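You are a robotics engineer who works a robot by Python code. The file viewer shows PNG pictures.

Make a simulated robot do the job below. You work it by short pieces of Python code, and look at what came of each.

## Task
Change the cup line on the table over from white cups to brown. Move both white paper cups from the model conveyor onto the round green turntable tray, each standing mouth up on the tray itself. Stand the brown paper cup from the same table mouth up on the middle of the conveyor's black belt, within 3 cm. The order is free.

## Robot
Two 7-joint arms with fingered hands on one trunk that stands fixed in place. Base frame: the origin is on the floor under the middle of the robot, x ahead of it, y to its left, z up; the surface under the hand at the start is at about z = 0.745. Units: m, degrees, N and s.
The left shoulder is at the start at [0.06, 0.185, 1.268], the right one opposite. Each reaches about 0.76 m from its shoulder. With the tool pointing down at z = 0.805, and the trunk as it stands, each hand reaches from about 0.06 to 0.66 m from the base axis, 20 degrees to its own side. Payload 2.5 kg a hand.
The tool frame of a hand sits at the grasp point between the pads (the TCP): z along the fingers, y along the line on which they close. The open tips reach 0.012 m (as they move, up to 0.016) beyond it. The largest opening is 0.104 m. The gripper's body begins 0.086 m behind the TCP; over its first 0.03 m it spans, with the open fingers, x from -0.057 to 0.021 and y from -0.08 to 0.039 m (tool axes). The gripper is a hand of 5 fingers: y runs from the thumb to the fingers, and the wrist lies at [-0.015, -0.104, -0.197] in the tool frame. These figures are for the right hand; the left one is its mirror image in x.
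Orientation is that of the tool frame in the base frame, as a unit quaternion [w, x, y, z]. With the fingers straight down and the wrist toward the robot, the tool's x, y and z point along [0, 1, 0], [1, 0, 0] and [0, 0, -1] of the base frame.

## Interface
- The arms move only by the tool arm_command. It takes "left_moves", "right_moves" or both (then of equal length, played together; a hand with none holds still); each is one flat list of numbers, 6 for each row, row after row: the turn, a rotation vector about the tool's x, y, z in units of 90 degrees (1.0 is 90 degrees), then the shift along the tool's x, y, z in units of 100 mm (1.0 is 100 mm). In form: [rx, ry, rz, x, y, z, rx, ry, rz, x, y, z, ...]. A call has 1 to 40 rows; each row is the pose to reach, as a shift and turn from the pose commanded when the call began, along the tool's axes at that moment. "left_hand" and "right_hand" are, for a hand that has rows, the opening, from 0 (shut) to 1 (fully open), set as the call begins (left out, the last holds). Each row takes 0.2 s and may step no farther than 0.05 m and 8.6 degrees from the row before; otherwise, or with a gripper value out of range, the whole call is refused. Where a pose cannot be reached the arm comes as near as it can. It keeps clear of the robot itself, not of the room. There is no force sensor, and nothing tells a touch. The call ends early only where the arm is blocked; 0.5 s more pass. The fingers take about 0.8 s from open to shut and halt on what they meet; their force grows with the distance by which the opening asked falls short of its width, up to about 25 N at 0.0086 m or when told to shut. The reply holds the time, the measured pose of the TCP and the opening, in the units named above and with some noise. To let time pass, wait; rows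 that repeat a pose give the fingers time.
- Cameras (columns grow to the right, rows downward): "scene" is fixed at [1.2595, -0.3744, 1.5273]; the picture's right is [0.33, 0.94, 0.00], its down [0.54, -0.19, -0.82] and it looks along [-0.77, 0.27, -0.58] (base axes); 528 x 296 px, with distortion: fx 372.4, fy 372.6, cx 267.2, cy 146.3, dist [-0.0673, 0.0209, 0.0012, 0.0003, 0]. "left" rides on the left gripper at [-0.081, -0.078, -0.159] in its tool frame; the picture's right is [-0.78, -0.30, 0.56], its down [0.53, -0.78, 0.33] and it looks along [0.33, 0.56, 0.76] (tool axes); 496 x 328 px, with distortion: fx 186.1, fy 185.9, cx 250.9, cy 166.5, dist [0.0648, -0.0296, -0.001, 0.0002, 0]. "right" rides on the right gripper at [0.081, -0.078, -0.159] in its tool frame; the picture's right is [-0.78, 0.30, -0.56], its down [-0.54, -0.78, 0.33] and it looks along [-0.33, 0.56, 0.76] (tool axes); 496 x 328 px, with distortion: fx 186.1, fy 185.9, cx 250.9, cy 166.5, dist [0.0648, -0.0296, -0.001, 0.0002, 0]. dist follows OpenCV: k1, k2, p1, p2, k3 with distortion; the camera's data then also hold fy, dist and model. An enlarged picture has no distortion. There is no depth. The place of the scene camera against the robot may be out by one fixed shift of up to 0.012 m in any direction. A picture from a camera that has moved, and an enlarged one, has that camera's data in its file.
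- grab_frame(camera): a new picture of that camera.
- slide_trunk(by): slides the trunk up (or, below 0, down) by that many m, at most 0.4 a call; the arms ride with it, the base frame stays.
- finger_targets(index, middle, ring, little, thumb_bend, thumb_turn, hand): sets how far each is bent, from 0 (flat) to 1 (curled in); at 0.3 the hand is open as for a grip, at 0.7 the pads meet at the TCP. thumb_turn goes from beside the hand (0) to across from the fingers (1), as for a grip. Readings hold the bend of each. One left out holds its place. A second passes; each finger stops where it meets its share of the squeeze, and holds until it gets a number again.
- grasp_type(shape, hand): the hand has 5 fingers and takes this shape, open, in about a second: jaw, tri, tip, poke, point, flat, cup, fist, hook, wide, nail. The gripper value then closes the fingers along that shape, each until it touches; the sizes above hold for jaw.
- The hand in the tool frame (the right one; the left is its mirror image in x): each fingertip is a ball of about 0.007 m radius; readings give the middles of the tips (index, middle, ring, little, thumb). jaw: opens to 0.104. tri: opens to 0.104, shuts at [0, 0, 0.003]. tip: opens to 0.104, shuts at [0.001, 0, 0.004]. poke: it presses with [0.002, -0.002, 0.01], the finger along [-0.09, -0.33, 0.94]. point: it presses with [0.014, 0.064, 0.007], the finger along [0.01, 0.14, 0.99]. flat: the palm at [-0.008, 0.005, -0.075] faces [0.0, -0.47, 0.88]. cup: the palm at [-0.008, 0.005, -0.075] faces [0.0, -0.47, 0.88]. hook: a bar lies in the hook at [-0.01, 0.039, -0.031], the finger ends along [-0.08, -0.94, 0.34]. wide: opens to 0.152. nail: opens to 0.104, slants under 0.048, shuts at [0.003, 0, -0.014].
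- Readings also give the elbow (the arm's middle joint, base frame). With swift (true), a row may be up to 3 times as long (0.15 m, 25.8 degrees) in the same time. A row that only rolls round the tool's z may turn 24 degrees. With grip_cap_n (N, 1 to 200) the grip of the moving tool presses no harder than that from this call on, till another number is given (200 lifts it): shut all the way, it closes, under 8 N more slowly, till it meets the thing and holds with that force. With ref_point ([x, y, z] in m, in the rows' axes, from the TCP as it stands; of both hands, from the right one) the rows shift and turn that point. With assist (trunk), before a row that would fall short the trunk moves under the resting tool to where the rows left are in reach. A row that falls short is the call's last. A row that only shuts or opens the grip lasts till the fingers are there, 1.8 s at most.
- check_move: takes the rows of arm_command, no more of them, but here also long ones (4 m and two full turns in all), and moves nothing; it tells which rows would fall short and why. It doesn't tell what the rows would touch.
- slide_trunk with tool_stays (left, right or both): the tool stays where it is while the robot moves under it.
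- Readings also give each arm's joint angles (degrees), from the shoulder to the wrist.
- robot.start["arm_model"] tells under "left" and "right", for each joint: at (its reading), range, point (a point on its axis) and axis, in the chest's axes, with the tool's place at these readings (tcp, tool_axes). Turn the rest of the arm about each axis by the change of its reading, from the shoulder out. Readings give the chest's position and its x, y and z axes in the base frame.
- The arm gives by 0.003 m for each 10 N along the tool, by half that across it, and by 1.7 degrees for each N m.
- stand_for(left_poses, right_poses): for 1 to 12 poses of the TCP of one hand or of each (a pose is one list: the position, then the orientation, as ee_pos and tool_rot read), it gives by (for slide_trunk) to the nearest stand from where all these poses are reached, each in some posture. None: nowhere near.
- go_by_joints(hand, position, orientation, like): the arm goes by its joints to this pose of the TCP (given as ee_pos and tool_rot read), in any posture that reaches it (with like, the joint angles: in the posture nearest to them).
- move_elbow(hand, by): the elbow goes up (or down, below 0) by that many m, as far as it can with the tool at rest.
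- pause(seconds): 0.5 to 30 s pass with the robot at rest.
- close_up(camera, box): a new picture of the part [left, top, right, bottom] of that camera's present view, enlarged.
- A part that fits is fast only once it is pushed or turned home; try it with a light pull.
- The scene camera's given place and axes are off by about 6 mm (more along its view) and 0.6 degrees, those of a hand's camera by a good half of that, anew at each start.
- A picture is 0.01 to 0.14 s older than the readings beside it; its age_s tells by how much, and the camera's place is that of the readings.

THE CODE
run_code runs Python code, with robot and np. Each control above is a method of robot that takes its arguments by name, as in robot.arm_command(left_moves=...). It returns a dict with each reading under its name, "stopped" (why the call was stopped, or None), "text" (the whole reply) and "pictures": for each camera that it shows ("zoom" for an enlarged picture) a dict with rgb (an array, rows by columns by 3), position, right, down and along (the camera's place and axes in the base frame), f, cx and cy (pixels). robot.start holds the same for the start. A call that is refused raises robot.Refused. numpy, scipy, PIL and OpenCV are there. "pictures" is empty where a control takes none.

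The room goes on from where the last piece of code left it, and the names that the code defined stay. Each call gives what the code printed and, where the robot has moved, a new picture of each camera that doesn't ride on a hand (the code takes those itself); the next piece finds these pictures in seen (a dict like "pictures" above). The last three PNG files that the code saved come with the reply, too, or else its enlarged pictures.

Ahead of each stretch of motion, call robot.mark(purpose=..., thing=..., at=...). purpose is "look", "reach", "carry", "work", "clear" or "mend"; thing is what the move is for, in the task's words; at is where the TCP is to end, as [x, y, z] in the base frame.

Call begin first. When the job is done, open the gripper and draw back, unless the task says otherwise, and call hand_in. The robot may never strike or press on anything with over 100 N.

Request:
begin()

```text
The code runs in /workdir/runs/start0.
time_s: 0.0
left_ee_pos: [0.4004, 0.0732, 1.0229]
left_tool_rot: [0.0, 0.707, 0.707, 0.0]
left_width: 0.1036
left_shape: jaw
left_bend: [0.3, 0.3, 0.3, 0.3, 0.3, 0.97]
left_fingertips: [[-0.0056, 0.0571, 0.0031], [0.0116, 0.0589, 0.0039], [0.0281, 0.0599, 0.0003], [0.0434, 0.057, -0.0189], [-0.0001, -0.0586, 0.0021]]
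left_joint angles: [19.9, 4.9, -27.6, 130.4, -4.0, -113.0, 26.2]
left_elbow: [0.1702, 0.1993, 1.0208]
right_ee_pos: [0.457, -0.2718, 1.0287]
right_tool_rot: [-0.001, 0.707, 0.707, 0.0]
right_width: 0.1037
right_shape: jaw
right_bend: [0.3, 0.3, 0.3, 0.3, 0.3, 0.97]
right_fingertips: [[0.0062, 0.0572, 0.0033], [-0.0111, 0.0591, 0.004], [-0.028, 0.0589, -0.0004], [-0.0428, 0.0571, -0.0183], [0.0006, -0.0597, 0.0027]]
right_joint angles: [20.3, 46.4, -7.1, 116.8, 40.7, -88.1, 23.7]
right_elbow: [0.1424, -0.3774, 1.0978]
trunk travel left (down, up): [-0.663, 0.277]
chest position: [-0.0005, -0.0006, 1.2685]
chest axes: [[1.0, 0.0, 0.0], [0.0, 1.0, 0.0], [0.0, 0.0, 1.0]]
at 0 s; pictures: scene
```

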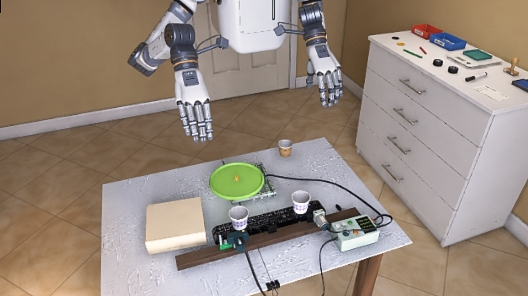

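```python
import numpy as np
from PIL import Image
print(robot.start.keys())
print(robot.start['arm_model'])
def save(p,name,scale=1):
    im=Image.fromarray(p['rgb'])
    if scale!=1: im=im.resize((int(im.width*scale),int(im.height*scale)),Image.LANCZOS)
    im.save(name)
r=robot.close_up(camera='scene',box=[130,120,410,296])
z=r['pictures']['zoom']; print({k:v for k,v in z.items() if k!='rgb'}, z['rgb'].shape)
save(z,'a.png')
L0=robot.grab_frame(camera='left')['pictures']['left']; R0=robot.grab_frame(camera='right')['pictures']['right']
save(L0,'b.png',2);save(R0,'c.png',2)
print({k:v for k,v in L0.items() if k!='rgb'})
print({k:v for k,v in R0.items() if k!='rgb'})
```

```text
dict_keys(['stopped', 'text', 'time_s', 'left_ee_pos', 'left_tool_rot', 'left_width', 'left_shape', 'left_bend', 'left_fingertips', 'left_joint angles', 'left_elbow', 'right_ee_pos', 'right_tool_rot', 'right_width', 'right_shape', 'right_bend', 'right_fingertips', 'right_joint angles', 'right_elbow', 'trunk travel left (down, up)', 'chest position', 'chest axes', 'pictures', 'arm_model'])
{'left': {'at': [19.88, 4.86, -27.64, 130.43, -4.03, -112.99, 26.23], 'range': [[-66.0, 170.0], [-23.0, 147.0], [-147.0, 147.0], [2.0, 144.0], [-164.0, 164.0], [-115.0, 115.0], [-172.0, 172.0]], 'point': [[0.06, 0.1262, 0.0], [0.06, 0.185, 0.0], [0.0875, 0.1919, -0.0759], [0.1684, 0.1986, -0.2477], [0.2199, 0.1601, -0.1912], [0.2949, 0.0882, -0.0482], [0.328, 0.0882, -0.0922]], 'axis': [[0.0, -1.0, 0.0], [0.9404, 0.0, 0.3401], [-0.3388, -0.0848, 0.937], [-0.4107, -0.8827, -0.2284], [-0.4246, 0.4068, -0.8089], [-0.353, -0.897, -0.2659], [-0.6017, 0.0001, 0.7987]], 'slides': [False, False, False, False, False, False, False], 'tcp': [0.3994, 0.0732, -0.2455], 'tool_axes': [[0.0, 1.0, 0.0], [1.0, 0.0, -0.0001], [-0.0001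, 0.0, -1.0]]}, 'right': {'at': [20.32, 46.36, -7.1, 116.79, 40.74, -88.12, 23.69], 'range': [[-66.0, 170.0], [-23.0, 147.0], [-147.0, 147.0], [2.0, 144.0], [-164.0, 164.0], [-115.0, 115.0], [-172.0, 172.0]], 'point': [[0.06, -0.1262, 0.0], [0.06, -0.185, 0.0], [0.0794, -0.2436, -0.0524], [0.144, -0.3787, -0.1695], [0.2193, -0.3574, -0.1351], [0.352, -0.2862, -0.0424], [0.3851, -0.2862, -0.0863]], 'axis': [[0.0, -1.0, 0.0], [-0.9378, 0.0, -0.3473], [0.2397, -0.7236, -0.6472], [-0.1334, -0.6849, 0.7163], [0.7505, 0.4023, 0.5244], [0.3214, -0.9154, 0.2423], [0.6018, -0.0002, -0.7987]], 'slides': [False, False, False, False, False, False, False], 'tcp': [0.4564, -0.2713, -0.2397], 'tool_axes': [[-0.0006, 1.0, -0.0006], [1.0, 0.0006, 0.0], [0.0, -0.0006, -1.0]]}}
{'position': array([ 1.2595, -0.3744,  1.5273]), 'right': array([0.3296, 0.9441, 0.    ]), 'down': array([ 0.5446, -0.1901, -0.8169]), 'along': array([-0.7712,  0.2692, -0.5768]), 'f': 616.8, 'cx': 259.2, 'cy': 43.9, 'age_s': 0.021} (296, 528, 3)
{'position': array([ 0.3213, -0.0085,  1.1819]), 'right': array([-0.2966, -0.7759, -0.5567]), 'down': array([-0.7765,  0.5353, -0.3324]), 'along': array([ 0.556 ,  0.3337, -0.7613]), 'f': 186.1, 'cx': 250.9, 'cy': 166.5, 'fy': 185.9, 'dist': array([ 0.0648, -0.0296, -0.001 ,  0.0002,  0.    ]), 'model': 'radial', 'age_s': 0.024}
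{'position': array([ 0.378 , -0.1898,  1.188 ]), 'right': array([ 0.2967, -0.7761,  0.5564]), 'down': array([-0.7758, -0.5357, -0.3335]), 'along': array([ 0.5569, -0.3328, -0.761 ]), 'f': 186.1, 'cx': 250.9, 'cy': 166.5, 'fy': 185.9, 'dist': array([ 0.0648, -0.0296, -0.001 ,  0.0002,  0.    ]), 'model': 'radial', 'age_s': 0.04}
at 0 s; pictures: a.png, b.png, c.png
```

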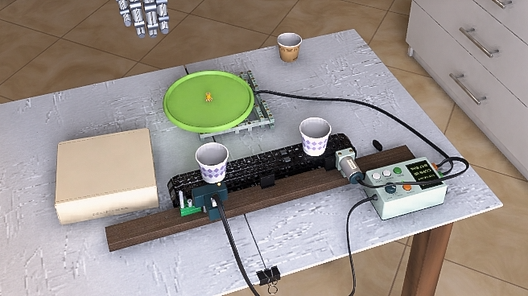

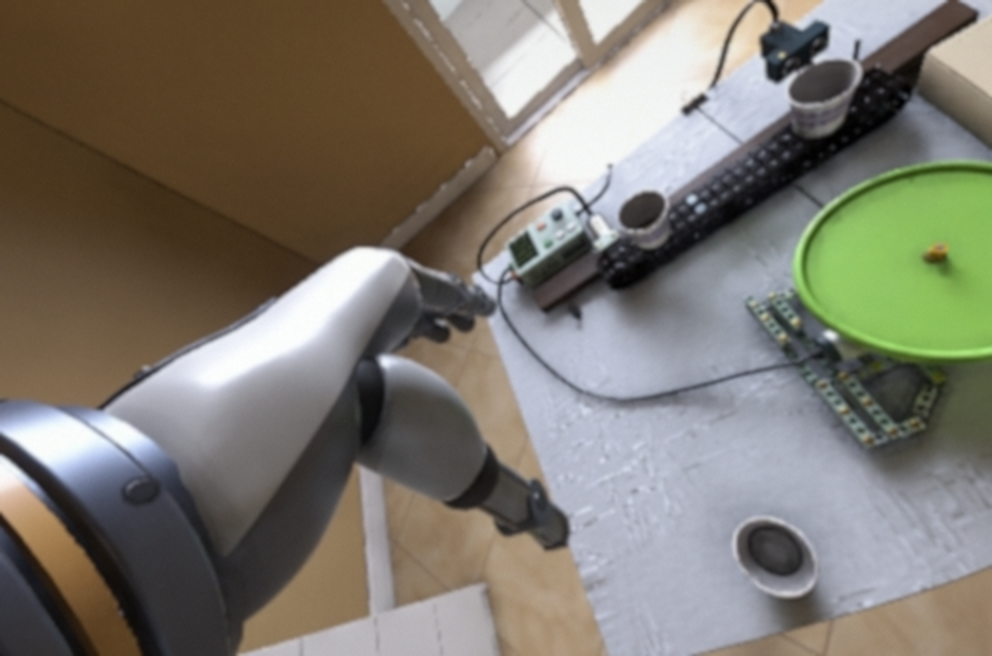

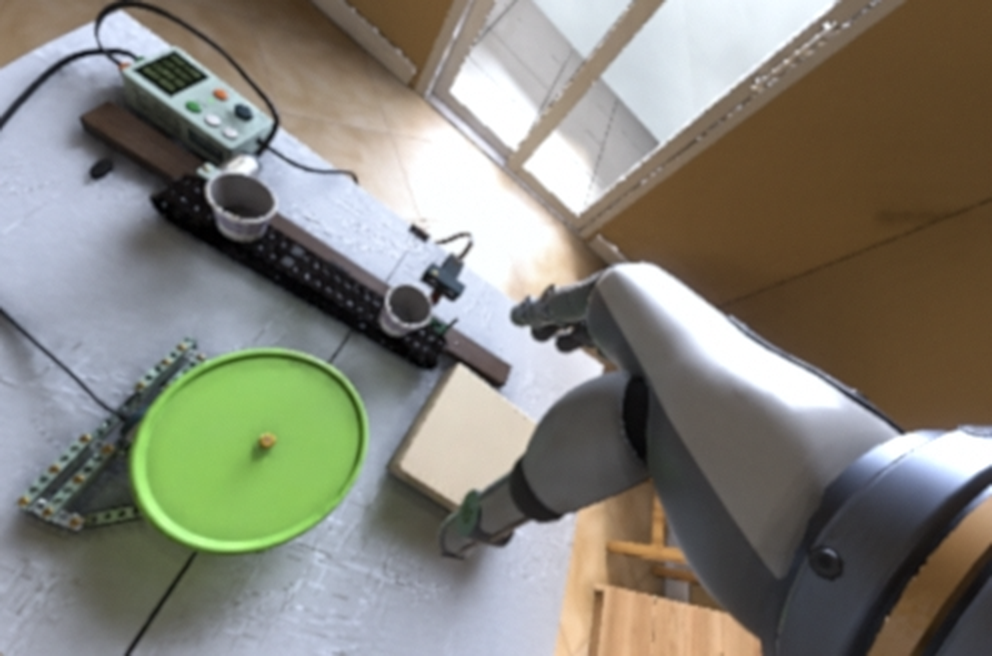

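```python
def zoom(cam,box,name=None,scale=2):
    z=robot.close_up(camera=cam,box=box)['pictures']['zoom']
    if name: save(z,name,scale)
    return z
Z1=zoom('scene',[200,190,288,256],'a.png')
Z2=zoom('scene',[268,180,356,240],'b.png')
Z3=zoom('scene',[200,132,310,210],'c.png')
for z in (Z1,Z2,Z3): print({k:v for k,v in z.items() if k!='rgb'}, z['rgb'].shape)
```

```text
{'position': array([ 1.2595, -0.3744,  1.5273]), 'right': array([0.3296, 0.9441, 0.    ]), 'down': array([ 0.5446, -0.1901, -0.8169]), 'along': array([-0.7712,  0.2692, -0.5768]), 'f': 1654.4, 'cx': 367.8, 'cy': -194.3, 'age_s': 0.021} (296, 528, 3)
{'position': array([ 1.2595, -0.3744,  1.5273]), 'right': array([0.3296, 0.9441, 0.    ]), 'down': array([ 0.5446, -0.1901, -0.8169]), 'along': array([-0.7712,  0.2692, -0.5768]), 'f': 1821.0, 'cx': 43.3, 'cy': -164.9, 'age_s': 0.021} (296, 528, 3)
{'position': array([ 1.2595, -0.3744,  1.5273]), 'right': array([0.3296, 0.9441, 0.    ]), 'down': array([ 0.5446, -0.1901, -0.8169]), 'along': array([-0.7712,  0.2692, -0.5768]), 'f': 1410.7, 'cx': 310.4, 'cy': 54.2, 'age_s': 0.021} (296, 528, 3)
at 0 s; pictures: a.png, b.png, c.png
```

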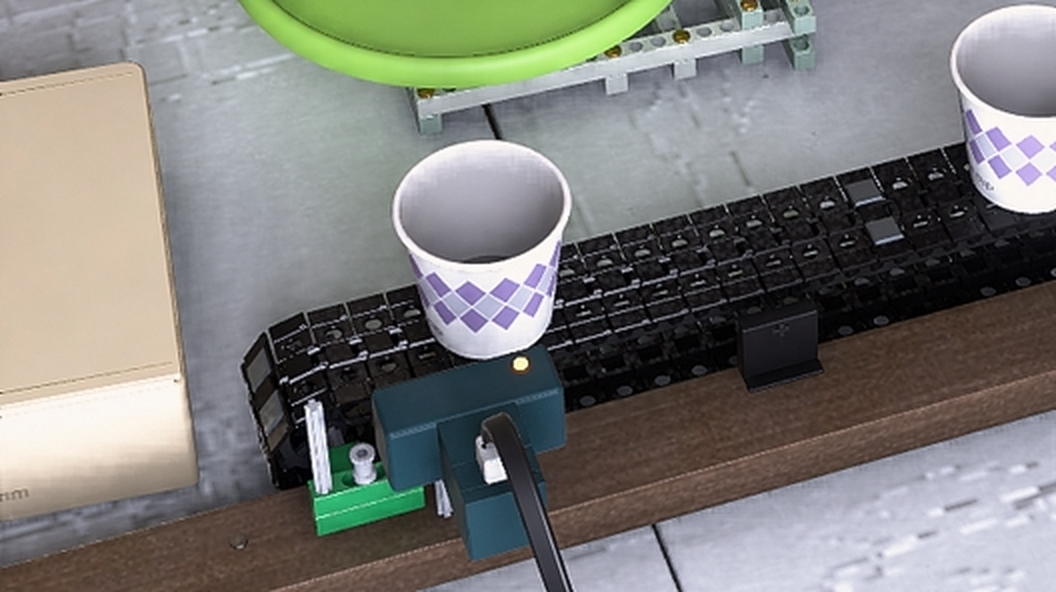

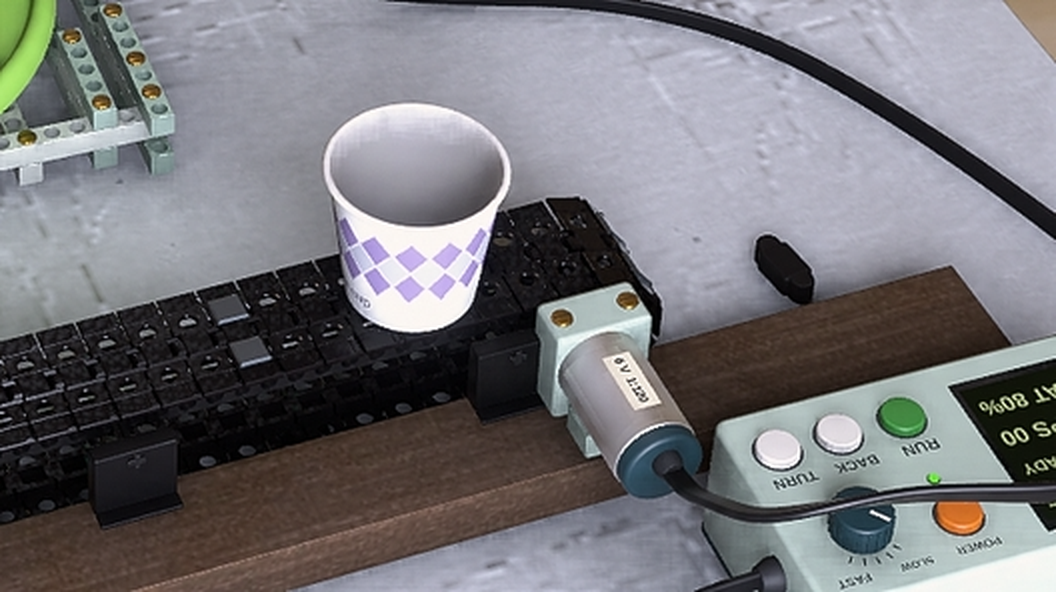

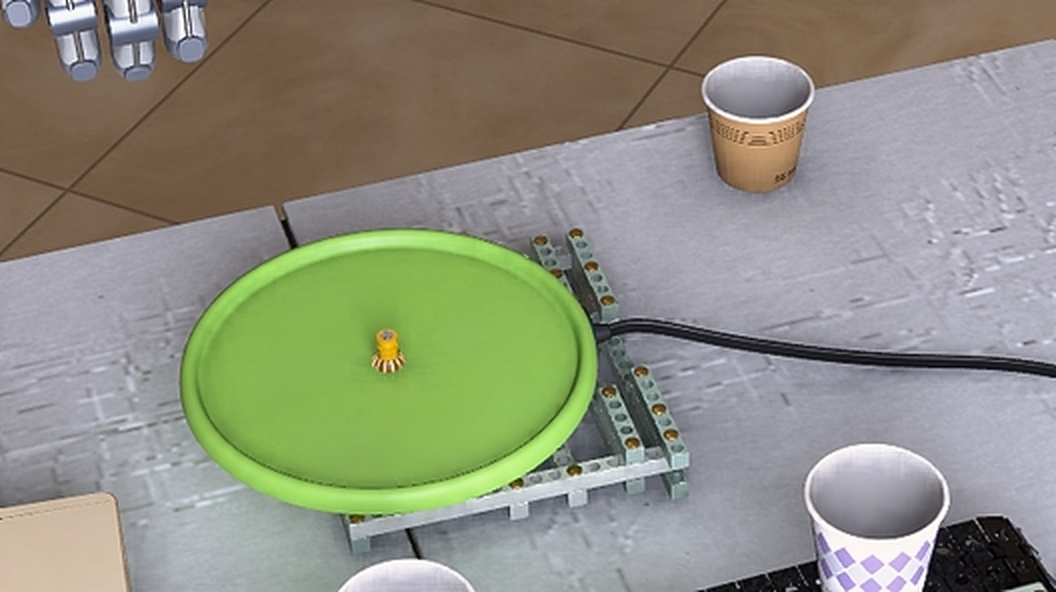

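```python
ZR1=zoom('right',[60,60,260,200],'a.png')
ZR2=zoom('right',[40,160,220,290],'b.png')
ZL1=zoom('left',[290,10,480,150],'c.png')
for z in (ZR1,ZR2,ZL1): print({k:v for k,v in z.items() if k!='rgb'}, z['rgb'].shape)
```

```text
{'position': array([ 0.378 , -0.1898,  1.188 ]), 'right': array([ 0.2967, -0.7761,  0.5564]), 'down': array([-0.7758, -0.5357, -0.3335]), 'along': array([ 0.5569, -0.3328, -0.761 ]), 'f': 436.9, 'cx': 453.9, 'cy': 245.5, 'age_s': 0.04} (324, 496, 3)
{'position': array([ 0.378 , -0.1898,  1.188 ]), 'right': array([ 0.2967, -0.7761,  0.5564]), 'down': array([-0.7758, -0.5357, -0.3335]), 'along': array([ 0.5569, -0.3328, -0.761 ]), 'f': 472.9, 'cx': 548.0, 'cy': 16.5, 'age_s': 0.04} (324, 496, 3)
{'position': array([ 0.3213, -0.0085,  1.1819]), 'right': array([-0.2966, -0.7759, -0.5567]), 'down': array([-0.7765,  0.5353, -0.3324]), 'along': array([ 0.556 ,  0.3337, -0.7613]), 'f': 429.4, 'cx': -60.0, 'cy': 360.5, 'age_s': 0.024} (324, 496, 3)
at 0 s; pictures: a.png, b.png, c.png
```

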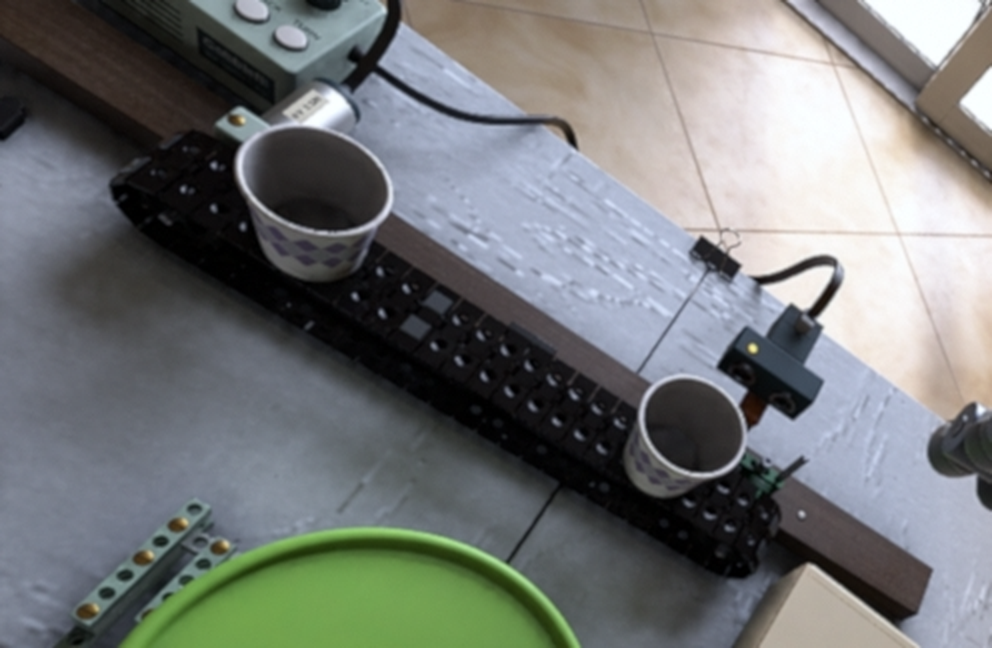

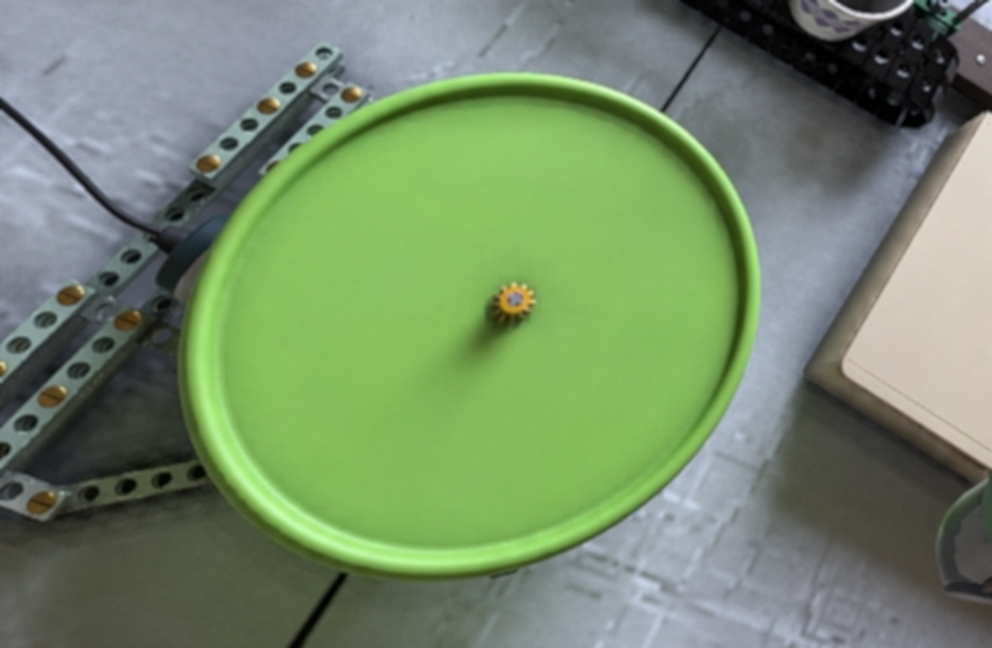

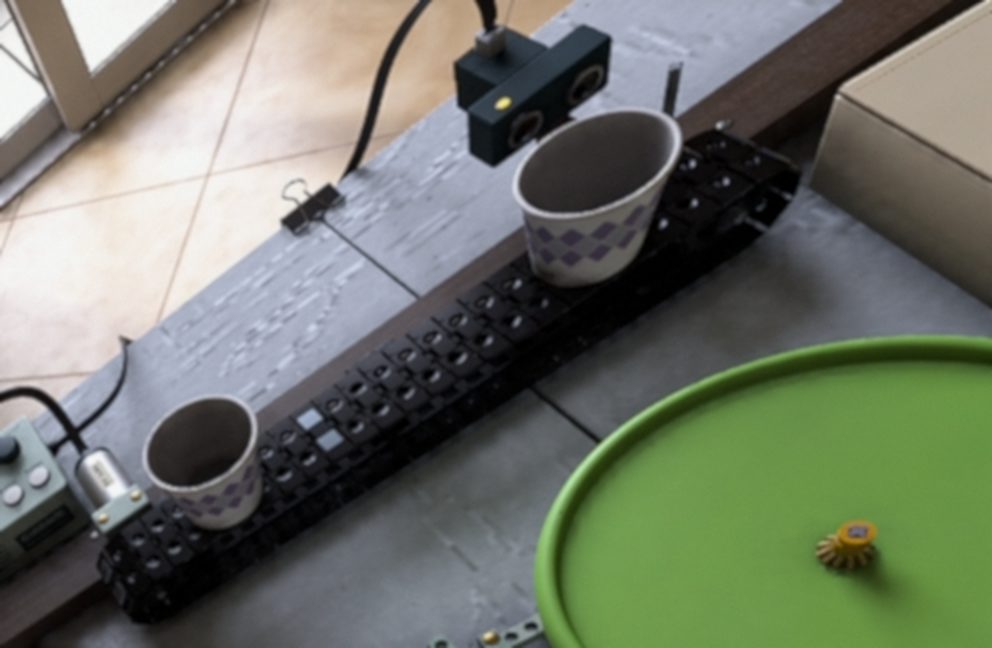

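```python
import cv2
from scipy.optimize import least_squares
from scipy.spatial.transform import Rotation as Rot
def ray(p,u,v,s=2):
    u=(u+0.5)/s-0.5; v=(v+0.5)/s-0.5
    if 'dist' in p and p.get('dist') is not None:
        K=np.array([[p['f'],0,p['cx']],[0,p.get('fy',p['f']),p['cy']],[0,0,1.]])
        x,y=cv2.undistortPoints(np.array([[[u,v]]],float),K,np.array(p['dist']))[0,0]
    else:
        x=(u-p['cx'])/p['f']; y=(v-p['cy'])/p['f']
    d=np.array(p['right'])*x+np.array(p['down'])*y+np.array(p['along'])
    return np.array(p['position'],float),d/np.linalg.norm(d)
def proj(p,X,s=2):
    X=np.atleast_2d(X)-np.array(p['position'])
    c=np.stack([X@p['right'],X@p['down'],X@p['along']],1)
    x=c[:,0]/c[:,2];y=c[:,1]/c[:,2]
    if 'dist' in p and p.get('dist') is not None:
        k1,k2,p1,p2,k3=p['dist'];r2=x*x+y*y;g=1+k1*r2+k2*r2**2+k3*r2**3
        x,y=x*g+2*p1*x*y+p2*(r2+2*x*x),y*g+p1*(r2+2*y*y)+2*p2*x*y
    u=x*p['f']+p['cx'];v=y*p.get('fy',p['f'])+p['cy']
    return np.stack([(u+.5)*s-.5,(v+.5)*s-.5],1)
def tri(obs):
    A=np.zeros((3,3));b=np.zeros(3);rs=[ray(*o) for o in obs]
    for o,d in rs:
        M=np.eye(3)-np.outer(d,d);A+=M;b+=M@o
    X=np.linalg.solve(A,b)
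    return X,[round(float(np.linalg.norm(np.cross(X-o,d)))*1000,1) for o,d in rs]
def onz(p,u,v,z,s=2):
    o,d=ray(p,u,v,s);return o+d*(z-o[2])/d[2]
np.set_printoptions(precision=4,suppress=True)
pts={'hub':[(Z3,387,335),(ZR2,515,299),(ZL1,858,530)],
'led':[(Z1,520,364),(ZR1,752,348),(ZL1,502,103)],
'g1':[(Z1,863,191),(ZR1,416,327),(ZL1,329,439)],
'g2':[(Z1,884,229),(ZR1,438,301),(ZL1,309,418)],
'screw':[(Z2,627,301),(ZR1,238,119),(ZL1,102,517)],
'nail':[(Z1,239,542),(ZR1,802,516),(ZL1,724,125)],
'cupA':[(Z1,482,202),(ZR1,692,425),(ZL1,598,163)],
'cupB':[(Z2,417,165),(ZR1,314,180),(ZL1,202,443)],
'brown':[(Z3,758,88),(L0,774,557)],
}
for k,o in pts.items():
    print(k,tri(o), tri(o[1:]) if len(o)>2 else '')
ZL2=zoom('left',[345,240,435,315],'a.png')
ZS4=zoom('scene',[262,132,310,164],'b.png')
ZL3=zoom('left',[360,60,496,240],'c.png')
```

```text
hub (array([ 0.4278, -0.1877,  0.8224]), [6.6, 4.4, 2.5]) (array([ 0.4271, -0.1913,  0.8214]), [1.1, 1.1])
led (array([ 0.6536, -0.2322,  0.8395]), [6.5, 4.2, 2.9]) (array([ 0.6527, -0.2353,  0.8397]), [1.4, 1.4])
g1 (array([ 0.5873, -0.1062,  0.7987]), [7.2, 5.1, 2.9]) (array([ 0.5869, -0.1098,  0.7974]), [1.9, 1.9])
g2 (array([ 0.6042, -0.106 ,  0.7987]), [7.3, 4.7, 3.2]) (array([ 0.6031, -0.1096,  0.7987]), [1.7, 1.7])
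screw (array([ 0.6259, -0.0027,  0.8017]), [7.7, 5.7, 3.1]) (array([ 0.6255, -0.0064,  0.8001]), [2.4, 2.4])
nail (array([ 0.6287, -0.3116,  0.7698]), [7.3, 4.9, 2.6]) (array([ 0.6302, -0.3171,  0.7664]), [1.0, 1.0])
cupA (array([ 0.5939, -0.2264,  0.8431]), [6.9, 3.3, 3.8]) (array([ 0.591 , -0.2288,  0.846 ]), [0.5, 0.5])
cupB (array([ 0.5949, -0.0553,  0.8429]), [7.9, 4.3, 4.4]) (array([ 0.5915, -0.0596,  0.8456]), [1.4, 1.4])
brown (array([0.293 , 0.0233, 0.8018]), [4.6, 4.6])
at 0 s; pictures: a.png, b.png, c.png
```

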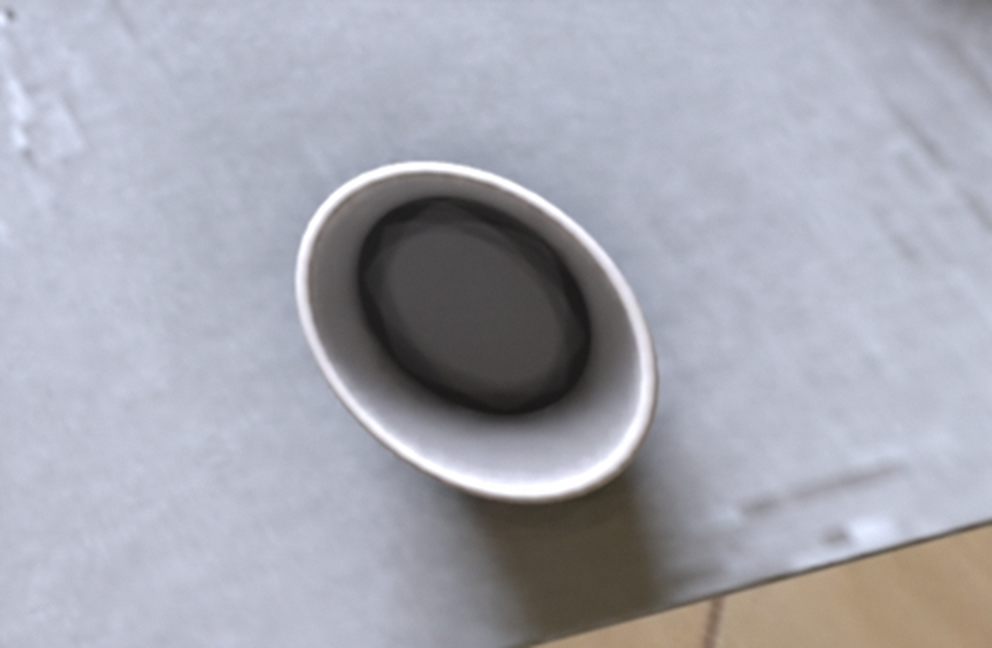

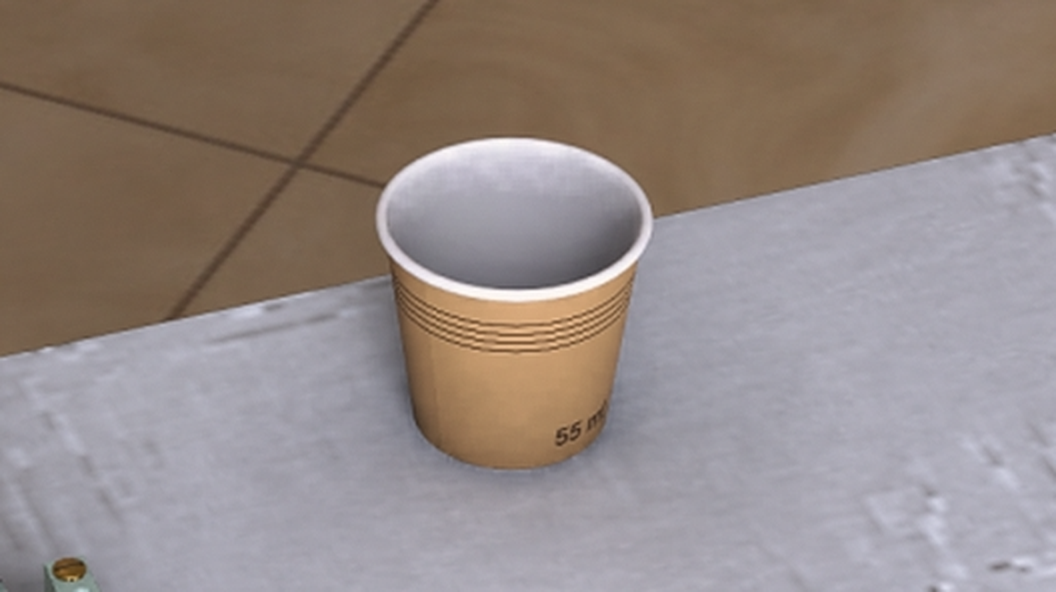

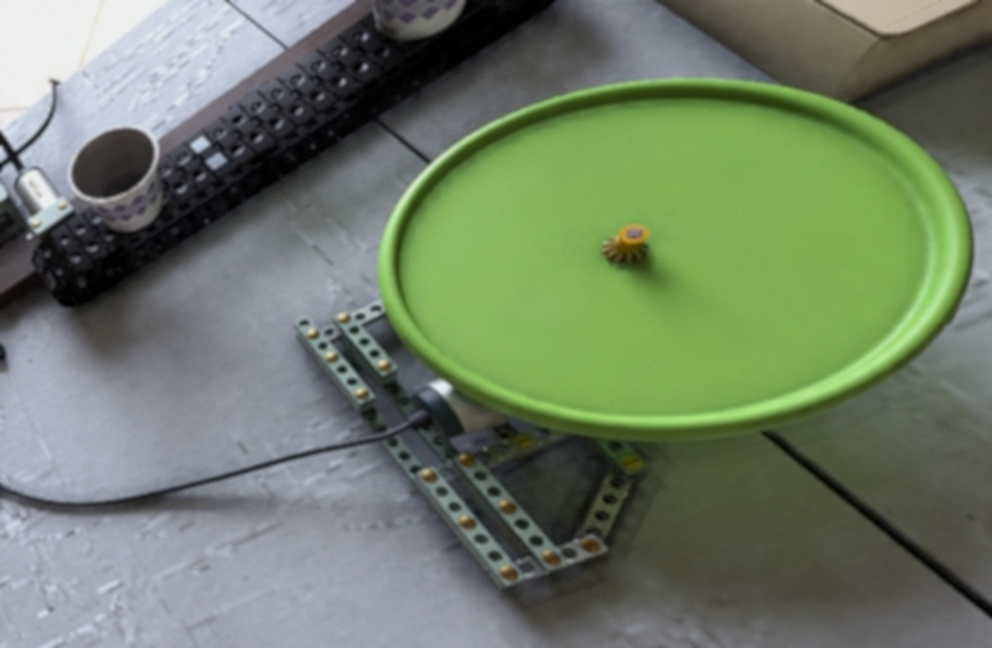

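```python
# group cams
def camname(p):
    x=p['position']
    return 's' if x[0]>1.1 else ('l' if x[1]>-0.1 else 'r')
def adj(p,dx):
    q=dict(p);R=Rot.from_rotvec(dx[3:6]).as_matrix()
    q['position']=np.array(p['position'])+dx[:3]
    for k in('right','down','along'): q[k]=R@np.array(p[k])
    return q
P={k:v for k,v in pts.items() if k not in('cupA','cupB','brown')}
P['hub']=P['hub']+[(ZL3,635,233)]
P['b1']=[(Z3,671,435),(ZR2,306,70),(ZL3,312,333)]
P['b2']=[(Z3,659,409),(ZR2,268,105),(ZL3,332,357)]
P['b3']=[(Z3,641,372),(ZR2,208,163),(ZL3,362,395)]
P['b4']=[(Z3,608,300),(ZR2,70,294),(ZL3,429,475)]
P['b5']=[(Z3,576,234),(ZL3,510,573)]
P['b6']=[(Z3,631,443),(ZR2,352,93),(ZL3,345,318)]
P['b7']=[(Z3,541,241),(ZL3,551,558)]
P['turn']=[(Z2,778,448),(ZR1,291,36),(ZL1,39,476)]
P['back']=[(Z2,839,432),(ZR1,252,8),(ZL1,14,494)]
names=list(P)
rims={
'A':[(Z1,[(392,208),(572,197),(485,140),(484,266),(417,160),(551,158),(420,249),(547,243)]),
     (ZR1,[(637,425),(747,428),(688,374),(697,477),(653,388),(731,393),(655,463),(731,463)]),
     (ZL1,[(513,190),(683,132),(635,108),(555,220),(545,138),(645,188)])],
'B':[(Z2,[(323,163),(512,172),(415,102),(419,228),(350,121),(485,123),(350,209),(485,214)]),
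     (ZR1,[(234,163),(394,195),(295,124),(335,237),(362,148),(265,215)]),
     (ZL1,[(143,458),(260,428),(218,395),(185,493),(165,413),(242,468)])],
'C':[(ZS4,[(376,219),(654,220),(512,137),(516,302),(416,162),(612,161),(418,279),(613,279)]),
     (ZL2,[(295,275),(658,380),(420,160),(535,503),(333,190),(575,232),(385,447),(622,465)])],
'T':[(Z3,[(180,382),(598,357),(390,228),(395,512)]),
     (ZR2,[(178,355),(761,290),(505,72),(425,580)]),
     (ZL3,[(378,262),(973,245),(700,78),(660,440)])]}
init={'A':[.593,-.227,.844,.026],'B':[.593,-.057,.844,.026],'C':[.293,.023,.80,.026],'T':[.428,-.19,.812,.09]}
th=np.linspace(0,2*np.pi,720)
def circ(c,n=None):
    return np.stack([c[0]+c[3]*np.cos(th),c[1]+c[3]*np.sin(th),np.full_like(th,c[2])],1)
def rimres(p,uv,c):
    out=[]
    for u,v in uv:
        X=onz(p,u,v,c[2]); 
        out.append(np.hypot(X[0]-c[0],X[1]-c[1])-c[3])
    return out
def res(x,verbose=False):
    D={'s':x[0:6],'l':x[6:12],'r':x[12:18]}
    r=list(D['s'][:3]/.008)+list(D['s'][3:]/np.radians(.45))
    for k in 'lr': r+=list(D[k][:3]/.0025)+list(D[k][3:]/np.radians(.3))
    i=18
    for n in names:
        X=x[i:i+3];i+=3
        for p,u,v in P[n]:
            o,d=ray(adj(p,D[camname(p)]),u,v)
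            e=np.cross(X-o,d)/.0006; r+=list(e)
            if verbose: print(n,camname(p),round(np.linalg.norm(e)*.6,2),end='; ')
        if verbose: print(X)
    for n in rims:
        c=x[i:i+4];i+=4
        for p,uv in rims[n]:
            e=np.array(rimres(adj(p,D[camname(p)]),uv,c)); r+=list(e/(.001 if n!='T' else .003))
            if verbose: print(n,camname(p),(e*1000).round(1))
        if verbose: print(n,c)
    return np.array(r)
x0=np.concatenate([np.zeros(18)]+[tri(P[n])[0] for n in names]+[init[n] for n in rims])
sol=least_squares(res,x0,loss='soft_l1',x_scale=.01)
res(sol.x,True);print(sol.x[:18].reshape(3,6))
D={'s':sol.x[0:6],'l':sol.x[6:12],'r':sol.x[12:18]}
```

```text
hub s 0.19; hub r 0.19; hub l 0.28; hub l 0.24; [ 0.4276 -0.1901  0.821 ]
led s 0.28; led r 0.19; led l 0.3; [ 0.6535 -0.2343  0.8394]
g1 s 0.23; g1 r 0.18; g1 l 0.39; [ 0.5868 -0.1084  0.7987]
g2 s 0.18; g2 r 0.21; g2 l 0.07; [ 0.6037 -0.1082  0.7989]
screw s 0.17; screw r 0.3; screw l 0.47; [ 0.6248 -0.0052  0.8024]
nail s 0.32; nail r 0.54; nail l 0.26; [ 0.6287 -0.3138  0.7696]
b1 s 0.08; b1 r 0.37; b1 l 0.45; [ 0.4729 -0.0891  0.7765]
b2 s 0.05; b2 r 0.1; b2 l 0.07; [ 0.4567 -0.0883  0.7764]
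b3 s 0.2; b3 r 0.33; b3 l 0.28; [ 0.4326 -0.0872  0.7759]
b4 s 0.05; b4 r 0.12; b4 l 0.09; [ 0.3855 -0.0852  0.777 ]
b5 s 0.18; b5 l 0.18; [ 0.3374 -0.0835  0.7762]
b6 s 0.28; b6 r 0.53; b6 l 0.33; [ 0.472  -0.1053  0.7765]
b7 s 0.04; b7 l 0.04; [ 0.3368 -0.099   0.7761]
turn s 0.04; turn r 0.07; turn l 0.09; [0.682  0.0112 0.7965]
back s 0.27; back r 0.19; back l 0.43; [0.6824 0.0289 0.7966]
A s [ 0.2  0.1 -1.  -0.2  0.4 -0.2 -0.7 -0. ]
A r [ 0.6  0.9  0.3 -0.2 -1.4  1.9  2.2 -1.6]
A l [-0.3  0.7 -0.4  0.6 -0.3 -1. ]
A [ 0.5946 -0.2284  0.8433  0.0254]
B s [-0.3  0.3 -0.3 -1.1 -1.1  0.5 -0.1  0.1]
B r [-0.1  0.7 -0.3 -0.1 -0.8 -0.3]
B l [-0.2  0.8 -0.   0.   1.6  1. ]
B [ 0.5948 -0.0573  0.8433  0.0255]
C s [-0.2 -0.2  0.9  0.6 -0.1  0.6  0.7  0. ]
C l [-0.4  0.1  0.1 -0.1 -0.1 -1.2 -0.4 -0.4]
C [0.2908 0.0194 0.7969 0.0258]
T s [-0.9 -0.5  3.3  3. ]
T r [-0.5 -0.4 -0.6 -1. ]
T l [-0.9 -0.4  0.2  0.5]
T [ 0.428  -0.1899  0.8076  0.0821]
[[-0.0048 -0.0019 -0.0024 -0.0089  0.001  -0.0004]
 [-0.0002  0.0012 -0.0008 -0.002   0.0011  0.0013]
 [ 0.0006 -0.001   0.001   0.0073 -0.0019  0.    ]]
at 0 s; pictures: none, as the robot has not moved
```

```python
def A_(p): return adj(p,D[camname(p)])
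cs={n:sol.x[18+3*len(names)+4*i:][:4] for i,n in enumerate(rims)}
def footfit(p,uv,c):
    f=lambda x: rimres(A_(p),uv,[c[0],c[1],x[0],x[1]])
    s=least_squares(f,[c[2]-.048,.018]);return s.x,s.fun
print('C',footfit(ZS4,[(414,420),(440,452),(515,469),(580,455),(607,425)],cs['C']))
print('B',footfit(Z2,[(347,290),(365,318),(415,332),(455,320),(474,295)],cs['B']))
print('A',footfit(Z1,[(431,325),(450,349),(490,359),(530,346),(550,320)],cs['A']))
print('A',footfit(ZL1,[(531,262),(545,280),(575,288),(610,278),(635,255)],cs['A']))
print('B',footfit(ZR1,[(268,255),(290,274),(322,281),(350,273),(364,255)],cs['B']))
# belt
for z in (.795,.798):
  print('z',z)
  for nm,p,uv in [('far edge -y end',Z1,(270,328)),('far edge',Z1,(415,287)),('far edge',Z1,(965,143)),('far +y',Z2,(583,197)),('far2',Z2,(550,199)),('near -y',Z1,(290,408)),('end',Z1,(241,365)),('end +y',Z2,(660,305)),
   ('R -y',ZR1,(780,515)),('R -y',ZR1,(745,576)),('R +y',ZR1,(110,183)),('R +y',ZR1,(190,130)),('L -y',ZL1,(715,130)),('L -y',ZL1,(800,170)),('L +y',ZL1,(100,560)),('L +y',ZL1,(145,622))]:
    print(nm,onz(A_(p),*uv,z))
print('sensor corners', [onz(A_(Z1),u,v,.8394) for u,v in [(372,392),(543,345),(563,388),(386,433)]])
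print('axle',tri([(A_(Z1),314,403),(A_(ZR1),803,459),(A_(ZL1),675,65)]))
print('box corner',tri([(A_(Z1),137,63),(A_(ZR2),845,365)]),tri([(A_(Z1),180,378),(A_(ZR1),808,565),(A_(ZL1),838,92)]))
print('seam',tri([(A_(Z3),279,206),(A_(ZL3),985,612)]))
print('hub base', onz(A_(Z3),388,362,.805))
def overlay(p,curves,name,s=2):
    im=np.array(Image.fromarray(p['rgb']).resize((p['rgb'].shape[1]*s,p['rgb'].shape[0]*s),Image.LANCZOS))
    for c in curves:
        for u,v in proj(p,c,s)[::(6 if len(c)>100 else 1)]:
            if abs(u)<5000 and abs(v)<5000: cv2.circle(im,(int(round(u)),int(round(v))),1,(255,0,0),-1)
    Image.fromarray(im).save(name)
ZS5=zoom('scene',[200,155,280,205],'a.png')
ZS6=zoom('scene',[200,195,340,260],'b.png')
ZR3=zoom('right',[70,80,150,135],'c.png')
```

```text
C (array([0.7529, 0.0186]), array([-0.0001,  0.0002, -0.0003,  0.0002, -0.    ]))
B (array([0.7977, 0.0178]), array([-0.0004,  0.0002, -0.    , -0.0001,  0.0003]))
A (array([0.7972, 0.0178]), array([ 0.    , -0.0001,  0.    ,  0.    ,  0.    ]))
A (array([0.797 , 0.0182]), array([ 0.0003, -0.0013,  0.0002,  0.0007,  0.    ]))
B (array([0.7996, 0.0186]), array([-0.0007,  0.0002,  0.0002, -0.    ,  0.0003]))
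z 0.795
far edge -y end [ 0.5765 -0.2905  0.795 ]
far edge [ 0.5752 -0.2464  0.795 ]
far edge [ 0.5747 -0.07    0.795 ]
far +y [0.5765 0.005  0.795 ]
far2 [ 0.5741 -0.0043  0.795 ]
near -y [ 0.6081 -0.2918  0.795 ]
end [ 0.5876 -0.3015  0.795 ]
end +y [0.6228 0.0063 0.795 ]
R -y [ 0.607  -0.2957  0.795 ]
R -y [ 0.5665 -0.293   0.795 ]
R +y [0.5718 0.0065 0.795 ]
R +y [0.6117 0.0052 0.795 ]
L -y [ 0.61   -0.2917  0.795 ]
L -y [ 0.57   -0.2918  0.795 ]
L +y [0.6079 0.0082 0.795 ]
L +y [0.56   0.0064 0.795 ]
z 0.798
far edge -y end [ 0.5793 -0.2908  0.798 ]
far edge [ 0.578  -0.2469  0.798 ]
far edge [ 0.5775 -0.0712  0.798 ]
far +y [0.5793 0.0034 0.798 ]
far2 [ 0.5769 -0.0058  0.798 ]
near -y [ 0.6108 -0.2921  0.798 ]
end [ 0.5903 -0.3018  0.798 ]
end +y [0.6254 0.0048 0.798 ]
R -y [ 0.6053 -0.2949  0.798 ]
R -y [ 0.565  -0.2922  0.798 ]
R +y [0.5703 0.005  0.798 ]
R +y [0.6099 0.0037 0.798 ]
L -y [ 0.6077 -0.2895  0.798 ]
L -y [ 0.5681 -0.2895  0.798 ]
L +y [0.6057 0.0081 0.798 ]
L +y [0.5581 0.0063 0.798 ]
sensor corners [array([ 0.6494, -0.2748,  0.8394]), array([ 0.649 , -0.2267,  0.8394]), array([ 0.6654, -0.226 ,  0.8394]), array([ 0.6645, -0.2748,  0.8394])]
axle (array([ 0.6298, -0.2879,  0.8192]), [0.2, 1.1, 1.0])
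box corner (array([ 0.4573, -0.3065,  0.8005]), [0.2, 0.2]) (array([ 0.589 , -0.3196,  0.7977]), [0.3, 0.6, 0.4])
seam (array([ 0.2723, -0.1924,  0.7693]), [7.5, 7.5])
hub base [ 0.4251 -0.1898  0.805 ]
at 0 s; pictures: a.png, b.png, c.png
```

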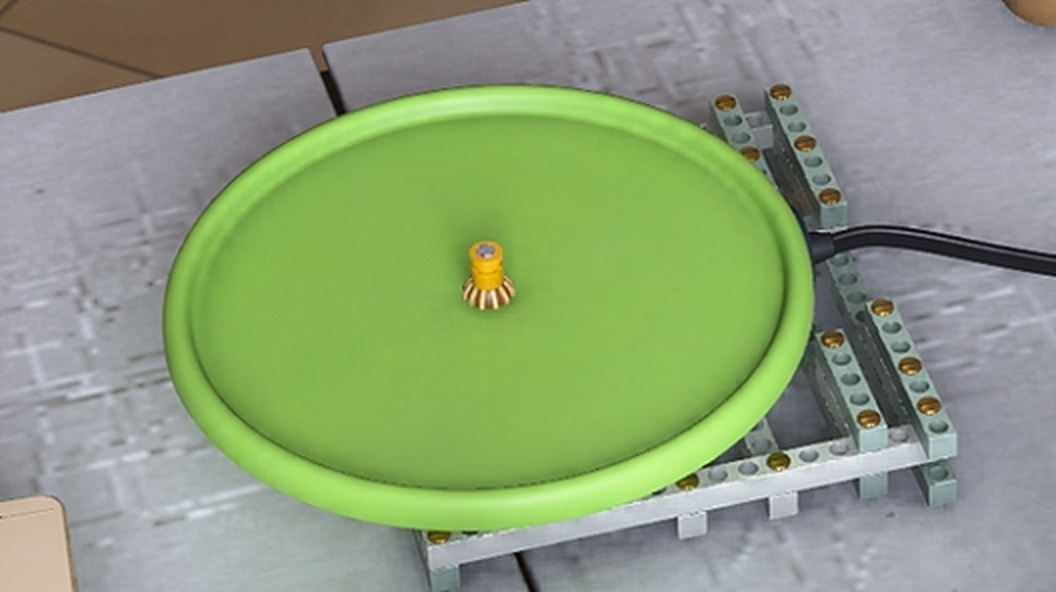

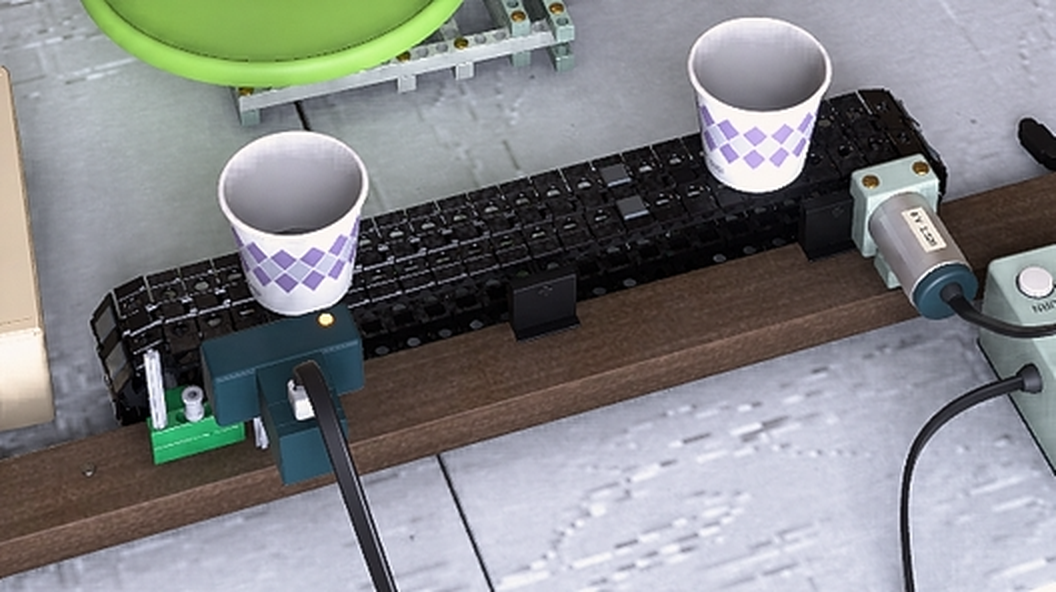

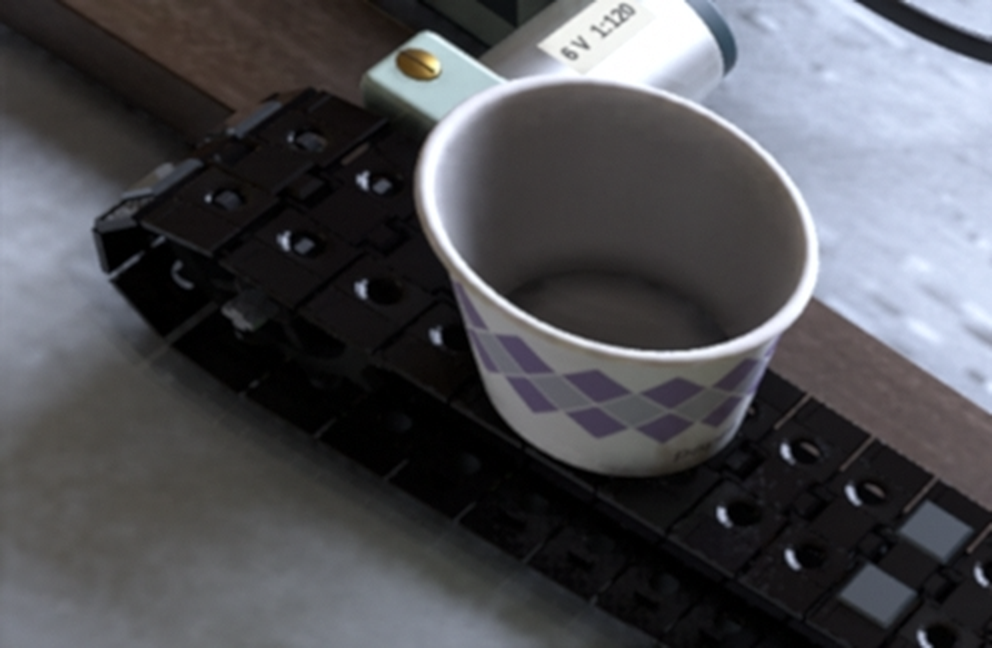

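```python
R0m=np.array([[0,1,0],[1,0,0],[0,0,-1.]]).T
def Rtool(yaw,tilt=0):
    # yaw about base z; tilt about tool y (positive: wrist leans to tool +x)
    return Rot.from_euler('z',yaw,degrees=True).as_matrix()@R0m@Rot.from_euler('y',-tilt,degrees=True).as_matrix()
def quat(R):
    q=Rot.from_matrix(R).as_quat();return [float(q[3]),*map(float,q[:3])]
def Rq(q): return Rot.from_quat([q[1],q[2],q[3],q[0]]).as_matrix()
st=robot.start
def row(p0,R0,p,R):
    return list(Rot.from_matrix(R0.T@R).as_rotvec()/(np.pi/2))+list(R0.T@(np.array(p)-p0)/.1)
p0=np.array(st['right_ee_pos']);Rc=Rq(st['right_tool_rot'])
for nm,p in [('A',[.595,-.228,.828]),('B',[.595,-.057,.828]),('M',[.595,-.143,.828]),('C',[.291,.019,.78])]:
  for yaw,tilt in [(0,0),(20,0),(40,0),(55,0),(45,15),(55,15),(60,20)]:
    R=Rtool(yaw,tilt)
    w=np.array(p)+R@np.array([-.015,-.104,-.197])
    r=robot.stand_for(right_poses=[list(p)+quat(R)])
    print(nm,yaw,tilt,round(np.linalg.norm(w-[.06,-.185,1.268]),3),r['text'][:160].replace('\n',' | '))
r=robot.check_move(right_moves=[float(x) for x in row(p0,Rc,[.595,-.228,.828],Rtool(55,15))]);print(r['text'])
```

```text
A 0 0 0.498 by: -0.2
A 20 0 0.513 by: -0.2
A 40 0 0.538 by: -0.2
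A 55 0 0.562 by: None
A 45 15 0.508 by: -0.2
A 55 15 0.52 by: -0.2
A 60 20 0.514 by: -0.2
B 0 0 0.508 by: -0.2
B 20 0 0.511 by: -0.2
B 40 0 0.527 by: -0.2
B 55 0 0.546 by: -0.2
B 45 15 0.507 by: -0.2
B 55 15 0.513 by: -0.2
B 60 20 0.507 by: -0.2
M 0 0 0.496 by: -0.2
M 20 0 0.505 by: -0.2
M 40 0 0.526 by: -0.2
M 55 0 0.547 by: -0.2
M 45 15 0.5 by: -0.2
M 55 15 0.509 by: -0.2
M 60 20 0.504 by: -0.2
C 0 0 0.37 by: 0.0
C 20 0 0.357 by: 0.0
C 40 0 0.356 by: 0.0
C 55 0 0.361 by: 0.0
C 45 15 0.358 by: 0.0
C 55 15 0.355 by: 0.0
C 60 20 0.355 by: 0.0
every row is in reach
right fingertips at the last pose, as now bent (base frame): [[0.624, -0.177, 0.824], [0.638, -0.186, 0.827], [0.651, -0.195, 0.835], [0.657, -0.202, 0.858], [0.561, -0.276, 0.826]]
at 0 s; pictures: scene
```

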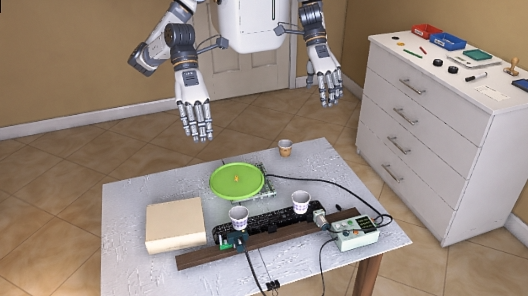

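```python
def chk(poses,st=st):
    p0=np.array(st['right_ee_pos']);Rc=Rq(st['right_tool_rot'])
    rows=[]
    for p,y,t in poses: rows+=row(p0,Rc,p,Rtool(y,t))
    return robot.check_move(right_moves=[float(x) for x in rows])['text']
for y,t in [(55,15),(50,15),(50,10),(45,10),(45,5),(45,0),(55,10),(55,0)]:
    print(y,t,chk([([.59,-.228,.90],y,t),([.595,-.228,.828],y,t)]))
    print('  B',chk([([.59,-.057,.90],y,t),([.595,-.057,.828],y,t)]))
print(chk([([.59,-.228,.90],50,15),([.595,-.228,.828],50,15),([.59,-.228,.89],50,15),([.40,-.16,.89],50,15),([.40,-.16,.833],50,15),([.40,-.16,.9],50,15),([.59,-.057,.90],50,15),([.595,-.057,.828],50,15),([.45,-.22,.89],50,15),([.29,.02,.89],50,15),([.29,.02,.78],50,15)]))
```

```text
55 15 every row is in reach
right fingertips at the last pose, as now bent (base frame): [[0.624, -0.177, 0.824], [0.638, -0.186, 0.827], [0.651, -0.195, 0.835], [0.657, -0.202, 0.858], [0.561, -0.276, 0.826]]
  B every row is in reach
right fingertips at the last pose, as now bent (base frame): [[0.624, -0.006, 0.823], [0.638, -0.015, 0.827], [0.651, -0.024, 0.835], [0.657, -0.031, 0.857], [0.561, -0.105, 0.826]]
50 15 every row is in reach
right fingertips at the last pose, as now bent (base frame): [[0.628, -0.18, 0.824], [0.642, -0.19, 0.827], [0.653, -0.2, 0.835], [0.659, -0.208, 0.858], [0.557, -0.273, 0.826]]
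  B every row is in reach
right fingertips at the last pose, as now bent (base frame): [[0.628, -0.009, 0.823], [0.641, -0.019, 0.827], [0.653, -0.029, 0.835], [0.659, -0.037, 0.857], [0.557, -0.102, 0.826]]
50 10 every row is in reach
right fingertips at the last pose, as now bent (base frame): [[0.628, -0.18, 0.824], [0.641, -0.19, 0.826], [0.654, -0.2, 0.833], [0.661, -0.209, 0.854], [0.557, -0.273, 0.826]]
  B every row is in reach
right fingertips at the last pose, as now bent (base frame): [[0.628, -0.009, 0.824], [0.641, -0.019, 0.826], [0.654, -0.029, 0.833], [0.661, -0.038, 0.854], [0.557, -0.102, 0.826]]
45 10 every row is in reach
right fingertips at the last pose, as now bent (base frame): [[0.632, -0.183, 0.824], [0.645, -0.194, 0.826], [0.656, -0.206, 0.833], [0.663, -0.215, 0.854], [0.553, -0.27, 0.826]]
  B every row is in reach
right fingertips at the last pose, as now bent (base frame): [[0.632, -0.012, 0.824], [0.644, -0.023, 0.826], [0.656, -0.035, 0.833], [0.662, -0.044, 0.854], [0.553, -0.099, 0.826]]
45 5 every row is in reach
right fingertips at the last pose, as now bent (base frame): [[0.632, -0.183, 0.825], [0.644, -0.194, 0.825], [0.656, -0.206, 0.831], [0.664, -0.217, 0.851], [0.553, -0.27, 0.826]]
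  B every row is in reach
right fingertips at the last pose, as now bent (base frame): [[0.632, -0.012, 0.824], [0.644, -0.023, 0.825], [0.656, -0.035, 0.83], [0.664, -0.046, 0.851], [0.553, -0.099, 0.826]]
45 0 right hand would fall short: row 2 (row 2: the arm is stretched; short by 0.027 m and 0.0 degrees; the last pose is in reach with the trunk moved by -0.05 m; with assist the robot looks for a place from which the rows are in reach)
right fingertips at the last pose, as now bent (base frame): [[0.631, -0.183, 0.825], [0.644, -0.194, 0.824], [0.656, -0.206, 0.828], [0.665, -0.218, 0.847], [0.553, -0.27, 0.826]]
  B every row is in reach
right fingertips at the last pose, as now bent (base frame): [[0.631, -0.012, 0.825], [0.644, -0.023, 0.824], [0.656, -0.035, 0.828], [0.665, -0.047, 0.847], [0.553, -0.099, 0.826]]
55 10 every row is in reach
right fingertips at the last pose, as now bent (base frame): [[0.624, -0.177, 0.824], [0.638, -0.186, 0.826], [0.651, -0.195, 0.833], [0.659, -0.203, 0.854], [0.561, -0.276, 0.826]]
  B every row is in reach
right fingertips at the last pose, as now bent (base frame): [[0.623, -0.006, 0.824], [0.638, -0.015, 0.826], [0.651, -0.024, 0.833], [0.659, -0.032, 0.854], [0.561, -0.105, 0.826]]
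55 0 right hand would fall short: row 2 (row 2: the arm is stretched; short by 0.064 m and 0.0 degrees; the last pose is in reach with the trunk moved by -0.1 m; with assist the robot looks for a place from which the rows are in reach)
right fingertips at the last pose, as now bent (base frame): [[0.623, -0.177, 0.825], [0.638, -0.186, 0.824], [0.651, -0.196, 0.828], [0.663, -0.206, 0.847], [0.561, -0.276, 0.826]]
  B right hand would fall short: row 2 (row 2: the arm is stretched; short by 0.028 m and 0.0 degrees; the last pose is in reach with the trunk moved by -0.05 m; with assist the robot looks for a place from which the rows are in reach)
right fingertips at the last pose, as now bent (base frame): [[0.623, -0.006, 0.825], [0.637, -0.015, 0.824], [0.651, -0.025, 0.828], [0.662, -0.035, 0.847], [0.561, -0.105, 0.826]]
every row is in reach
right fingertips at the last pose, as now bent (base frame): [[0.323, 0.068, 0.775], [0.336, 0.058, 0.778], [0.348, 0.048, 0.787], [0.354, 0.04, 0.809], [0.252, -0.026, 0.777]]
at 0 s; pictures: scene
```

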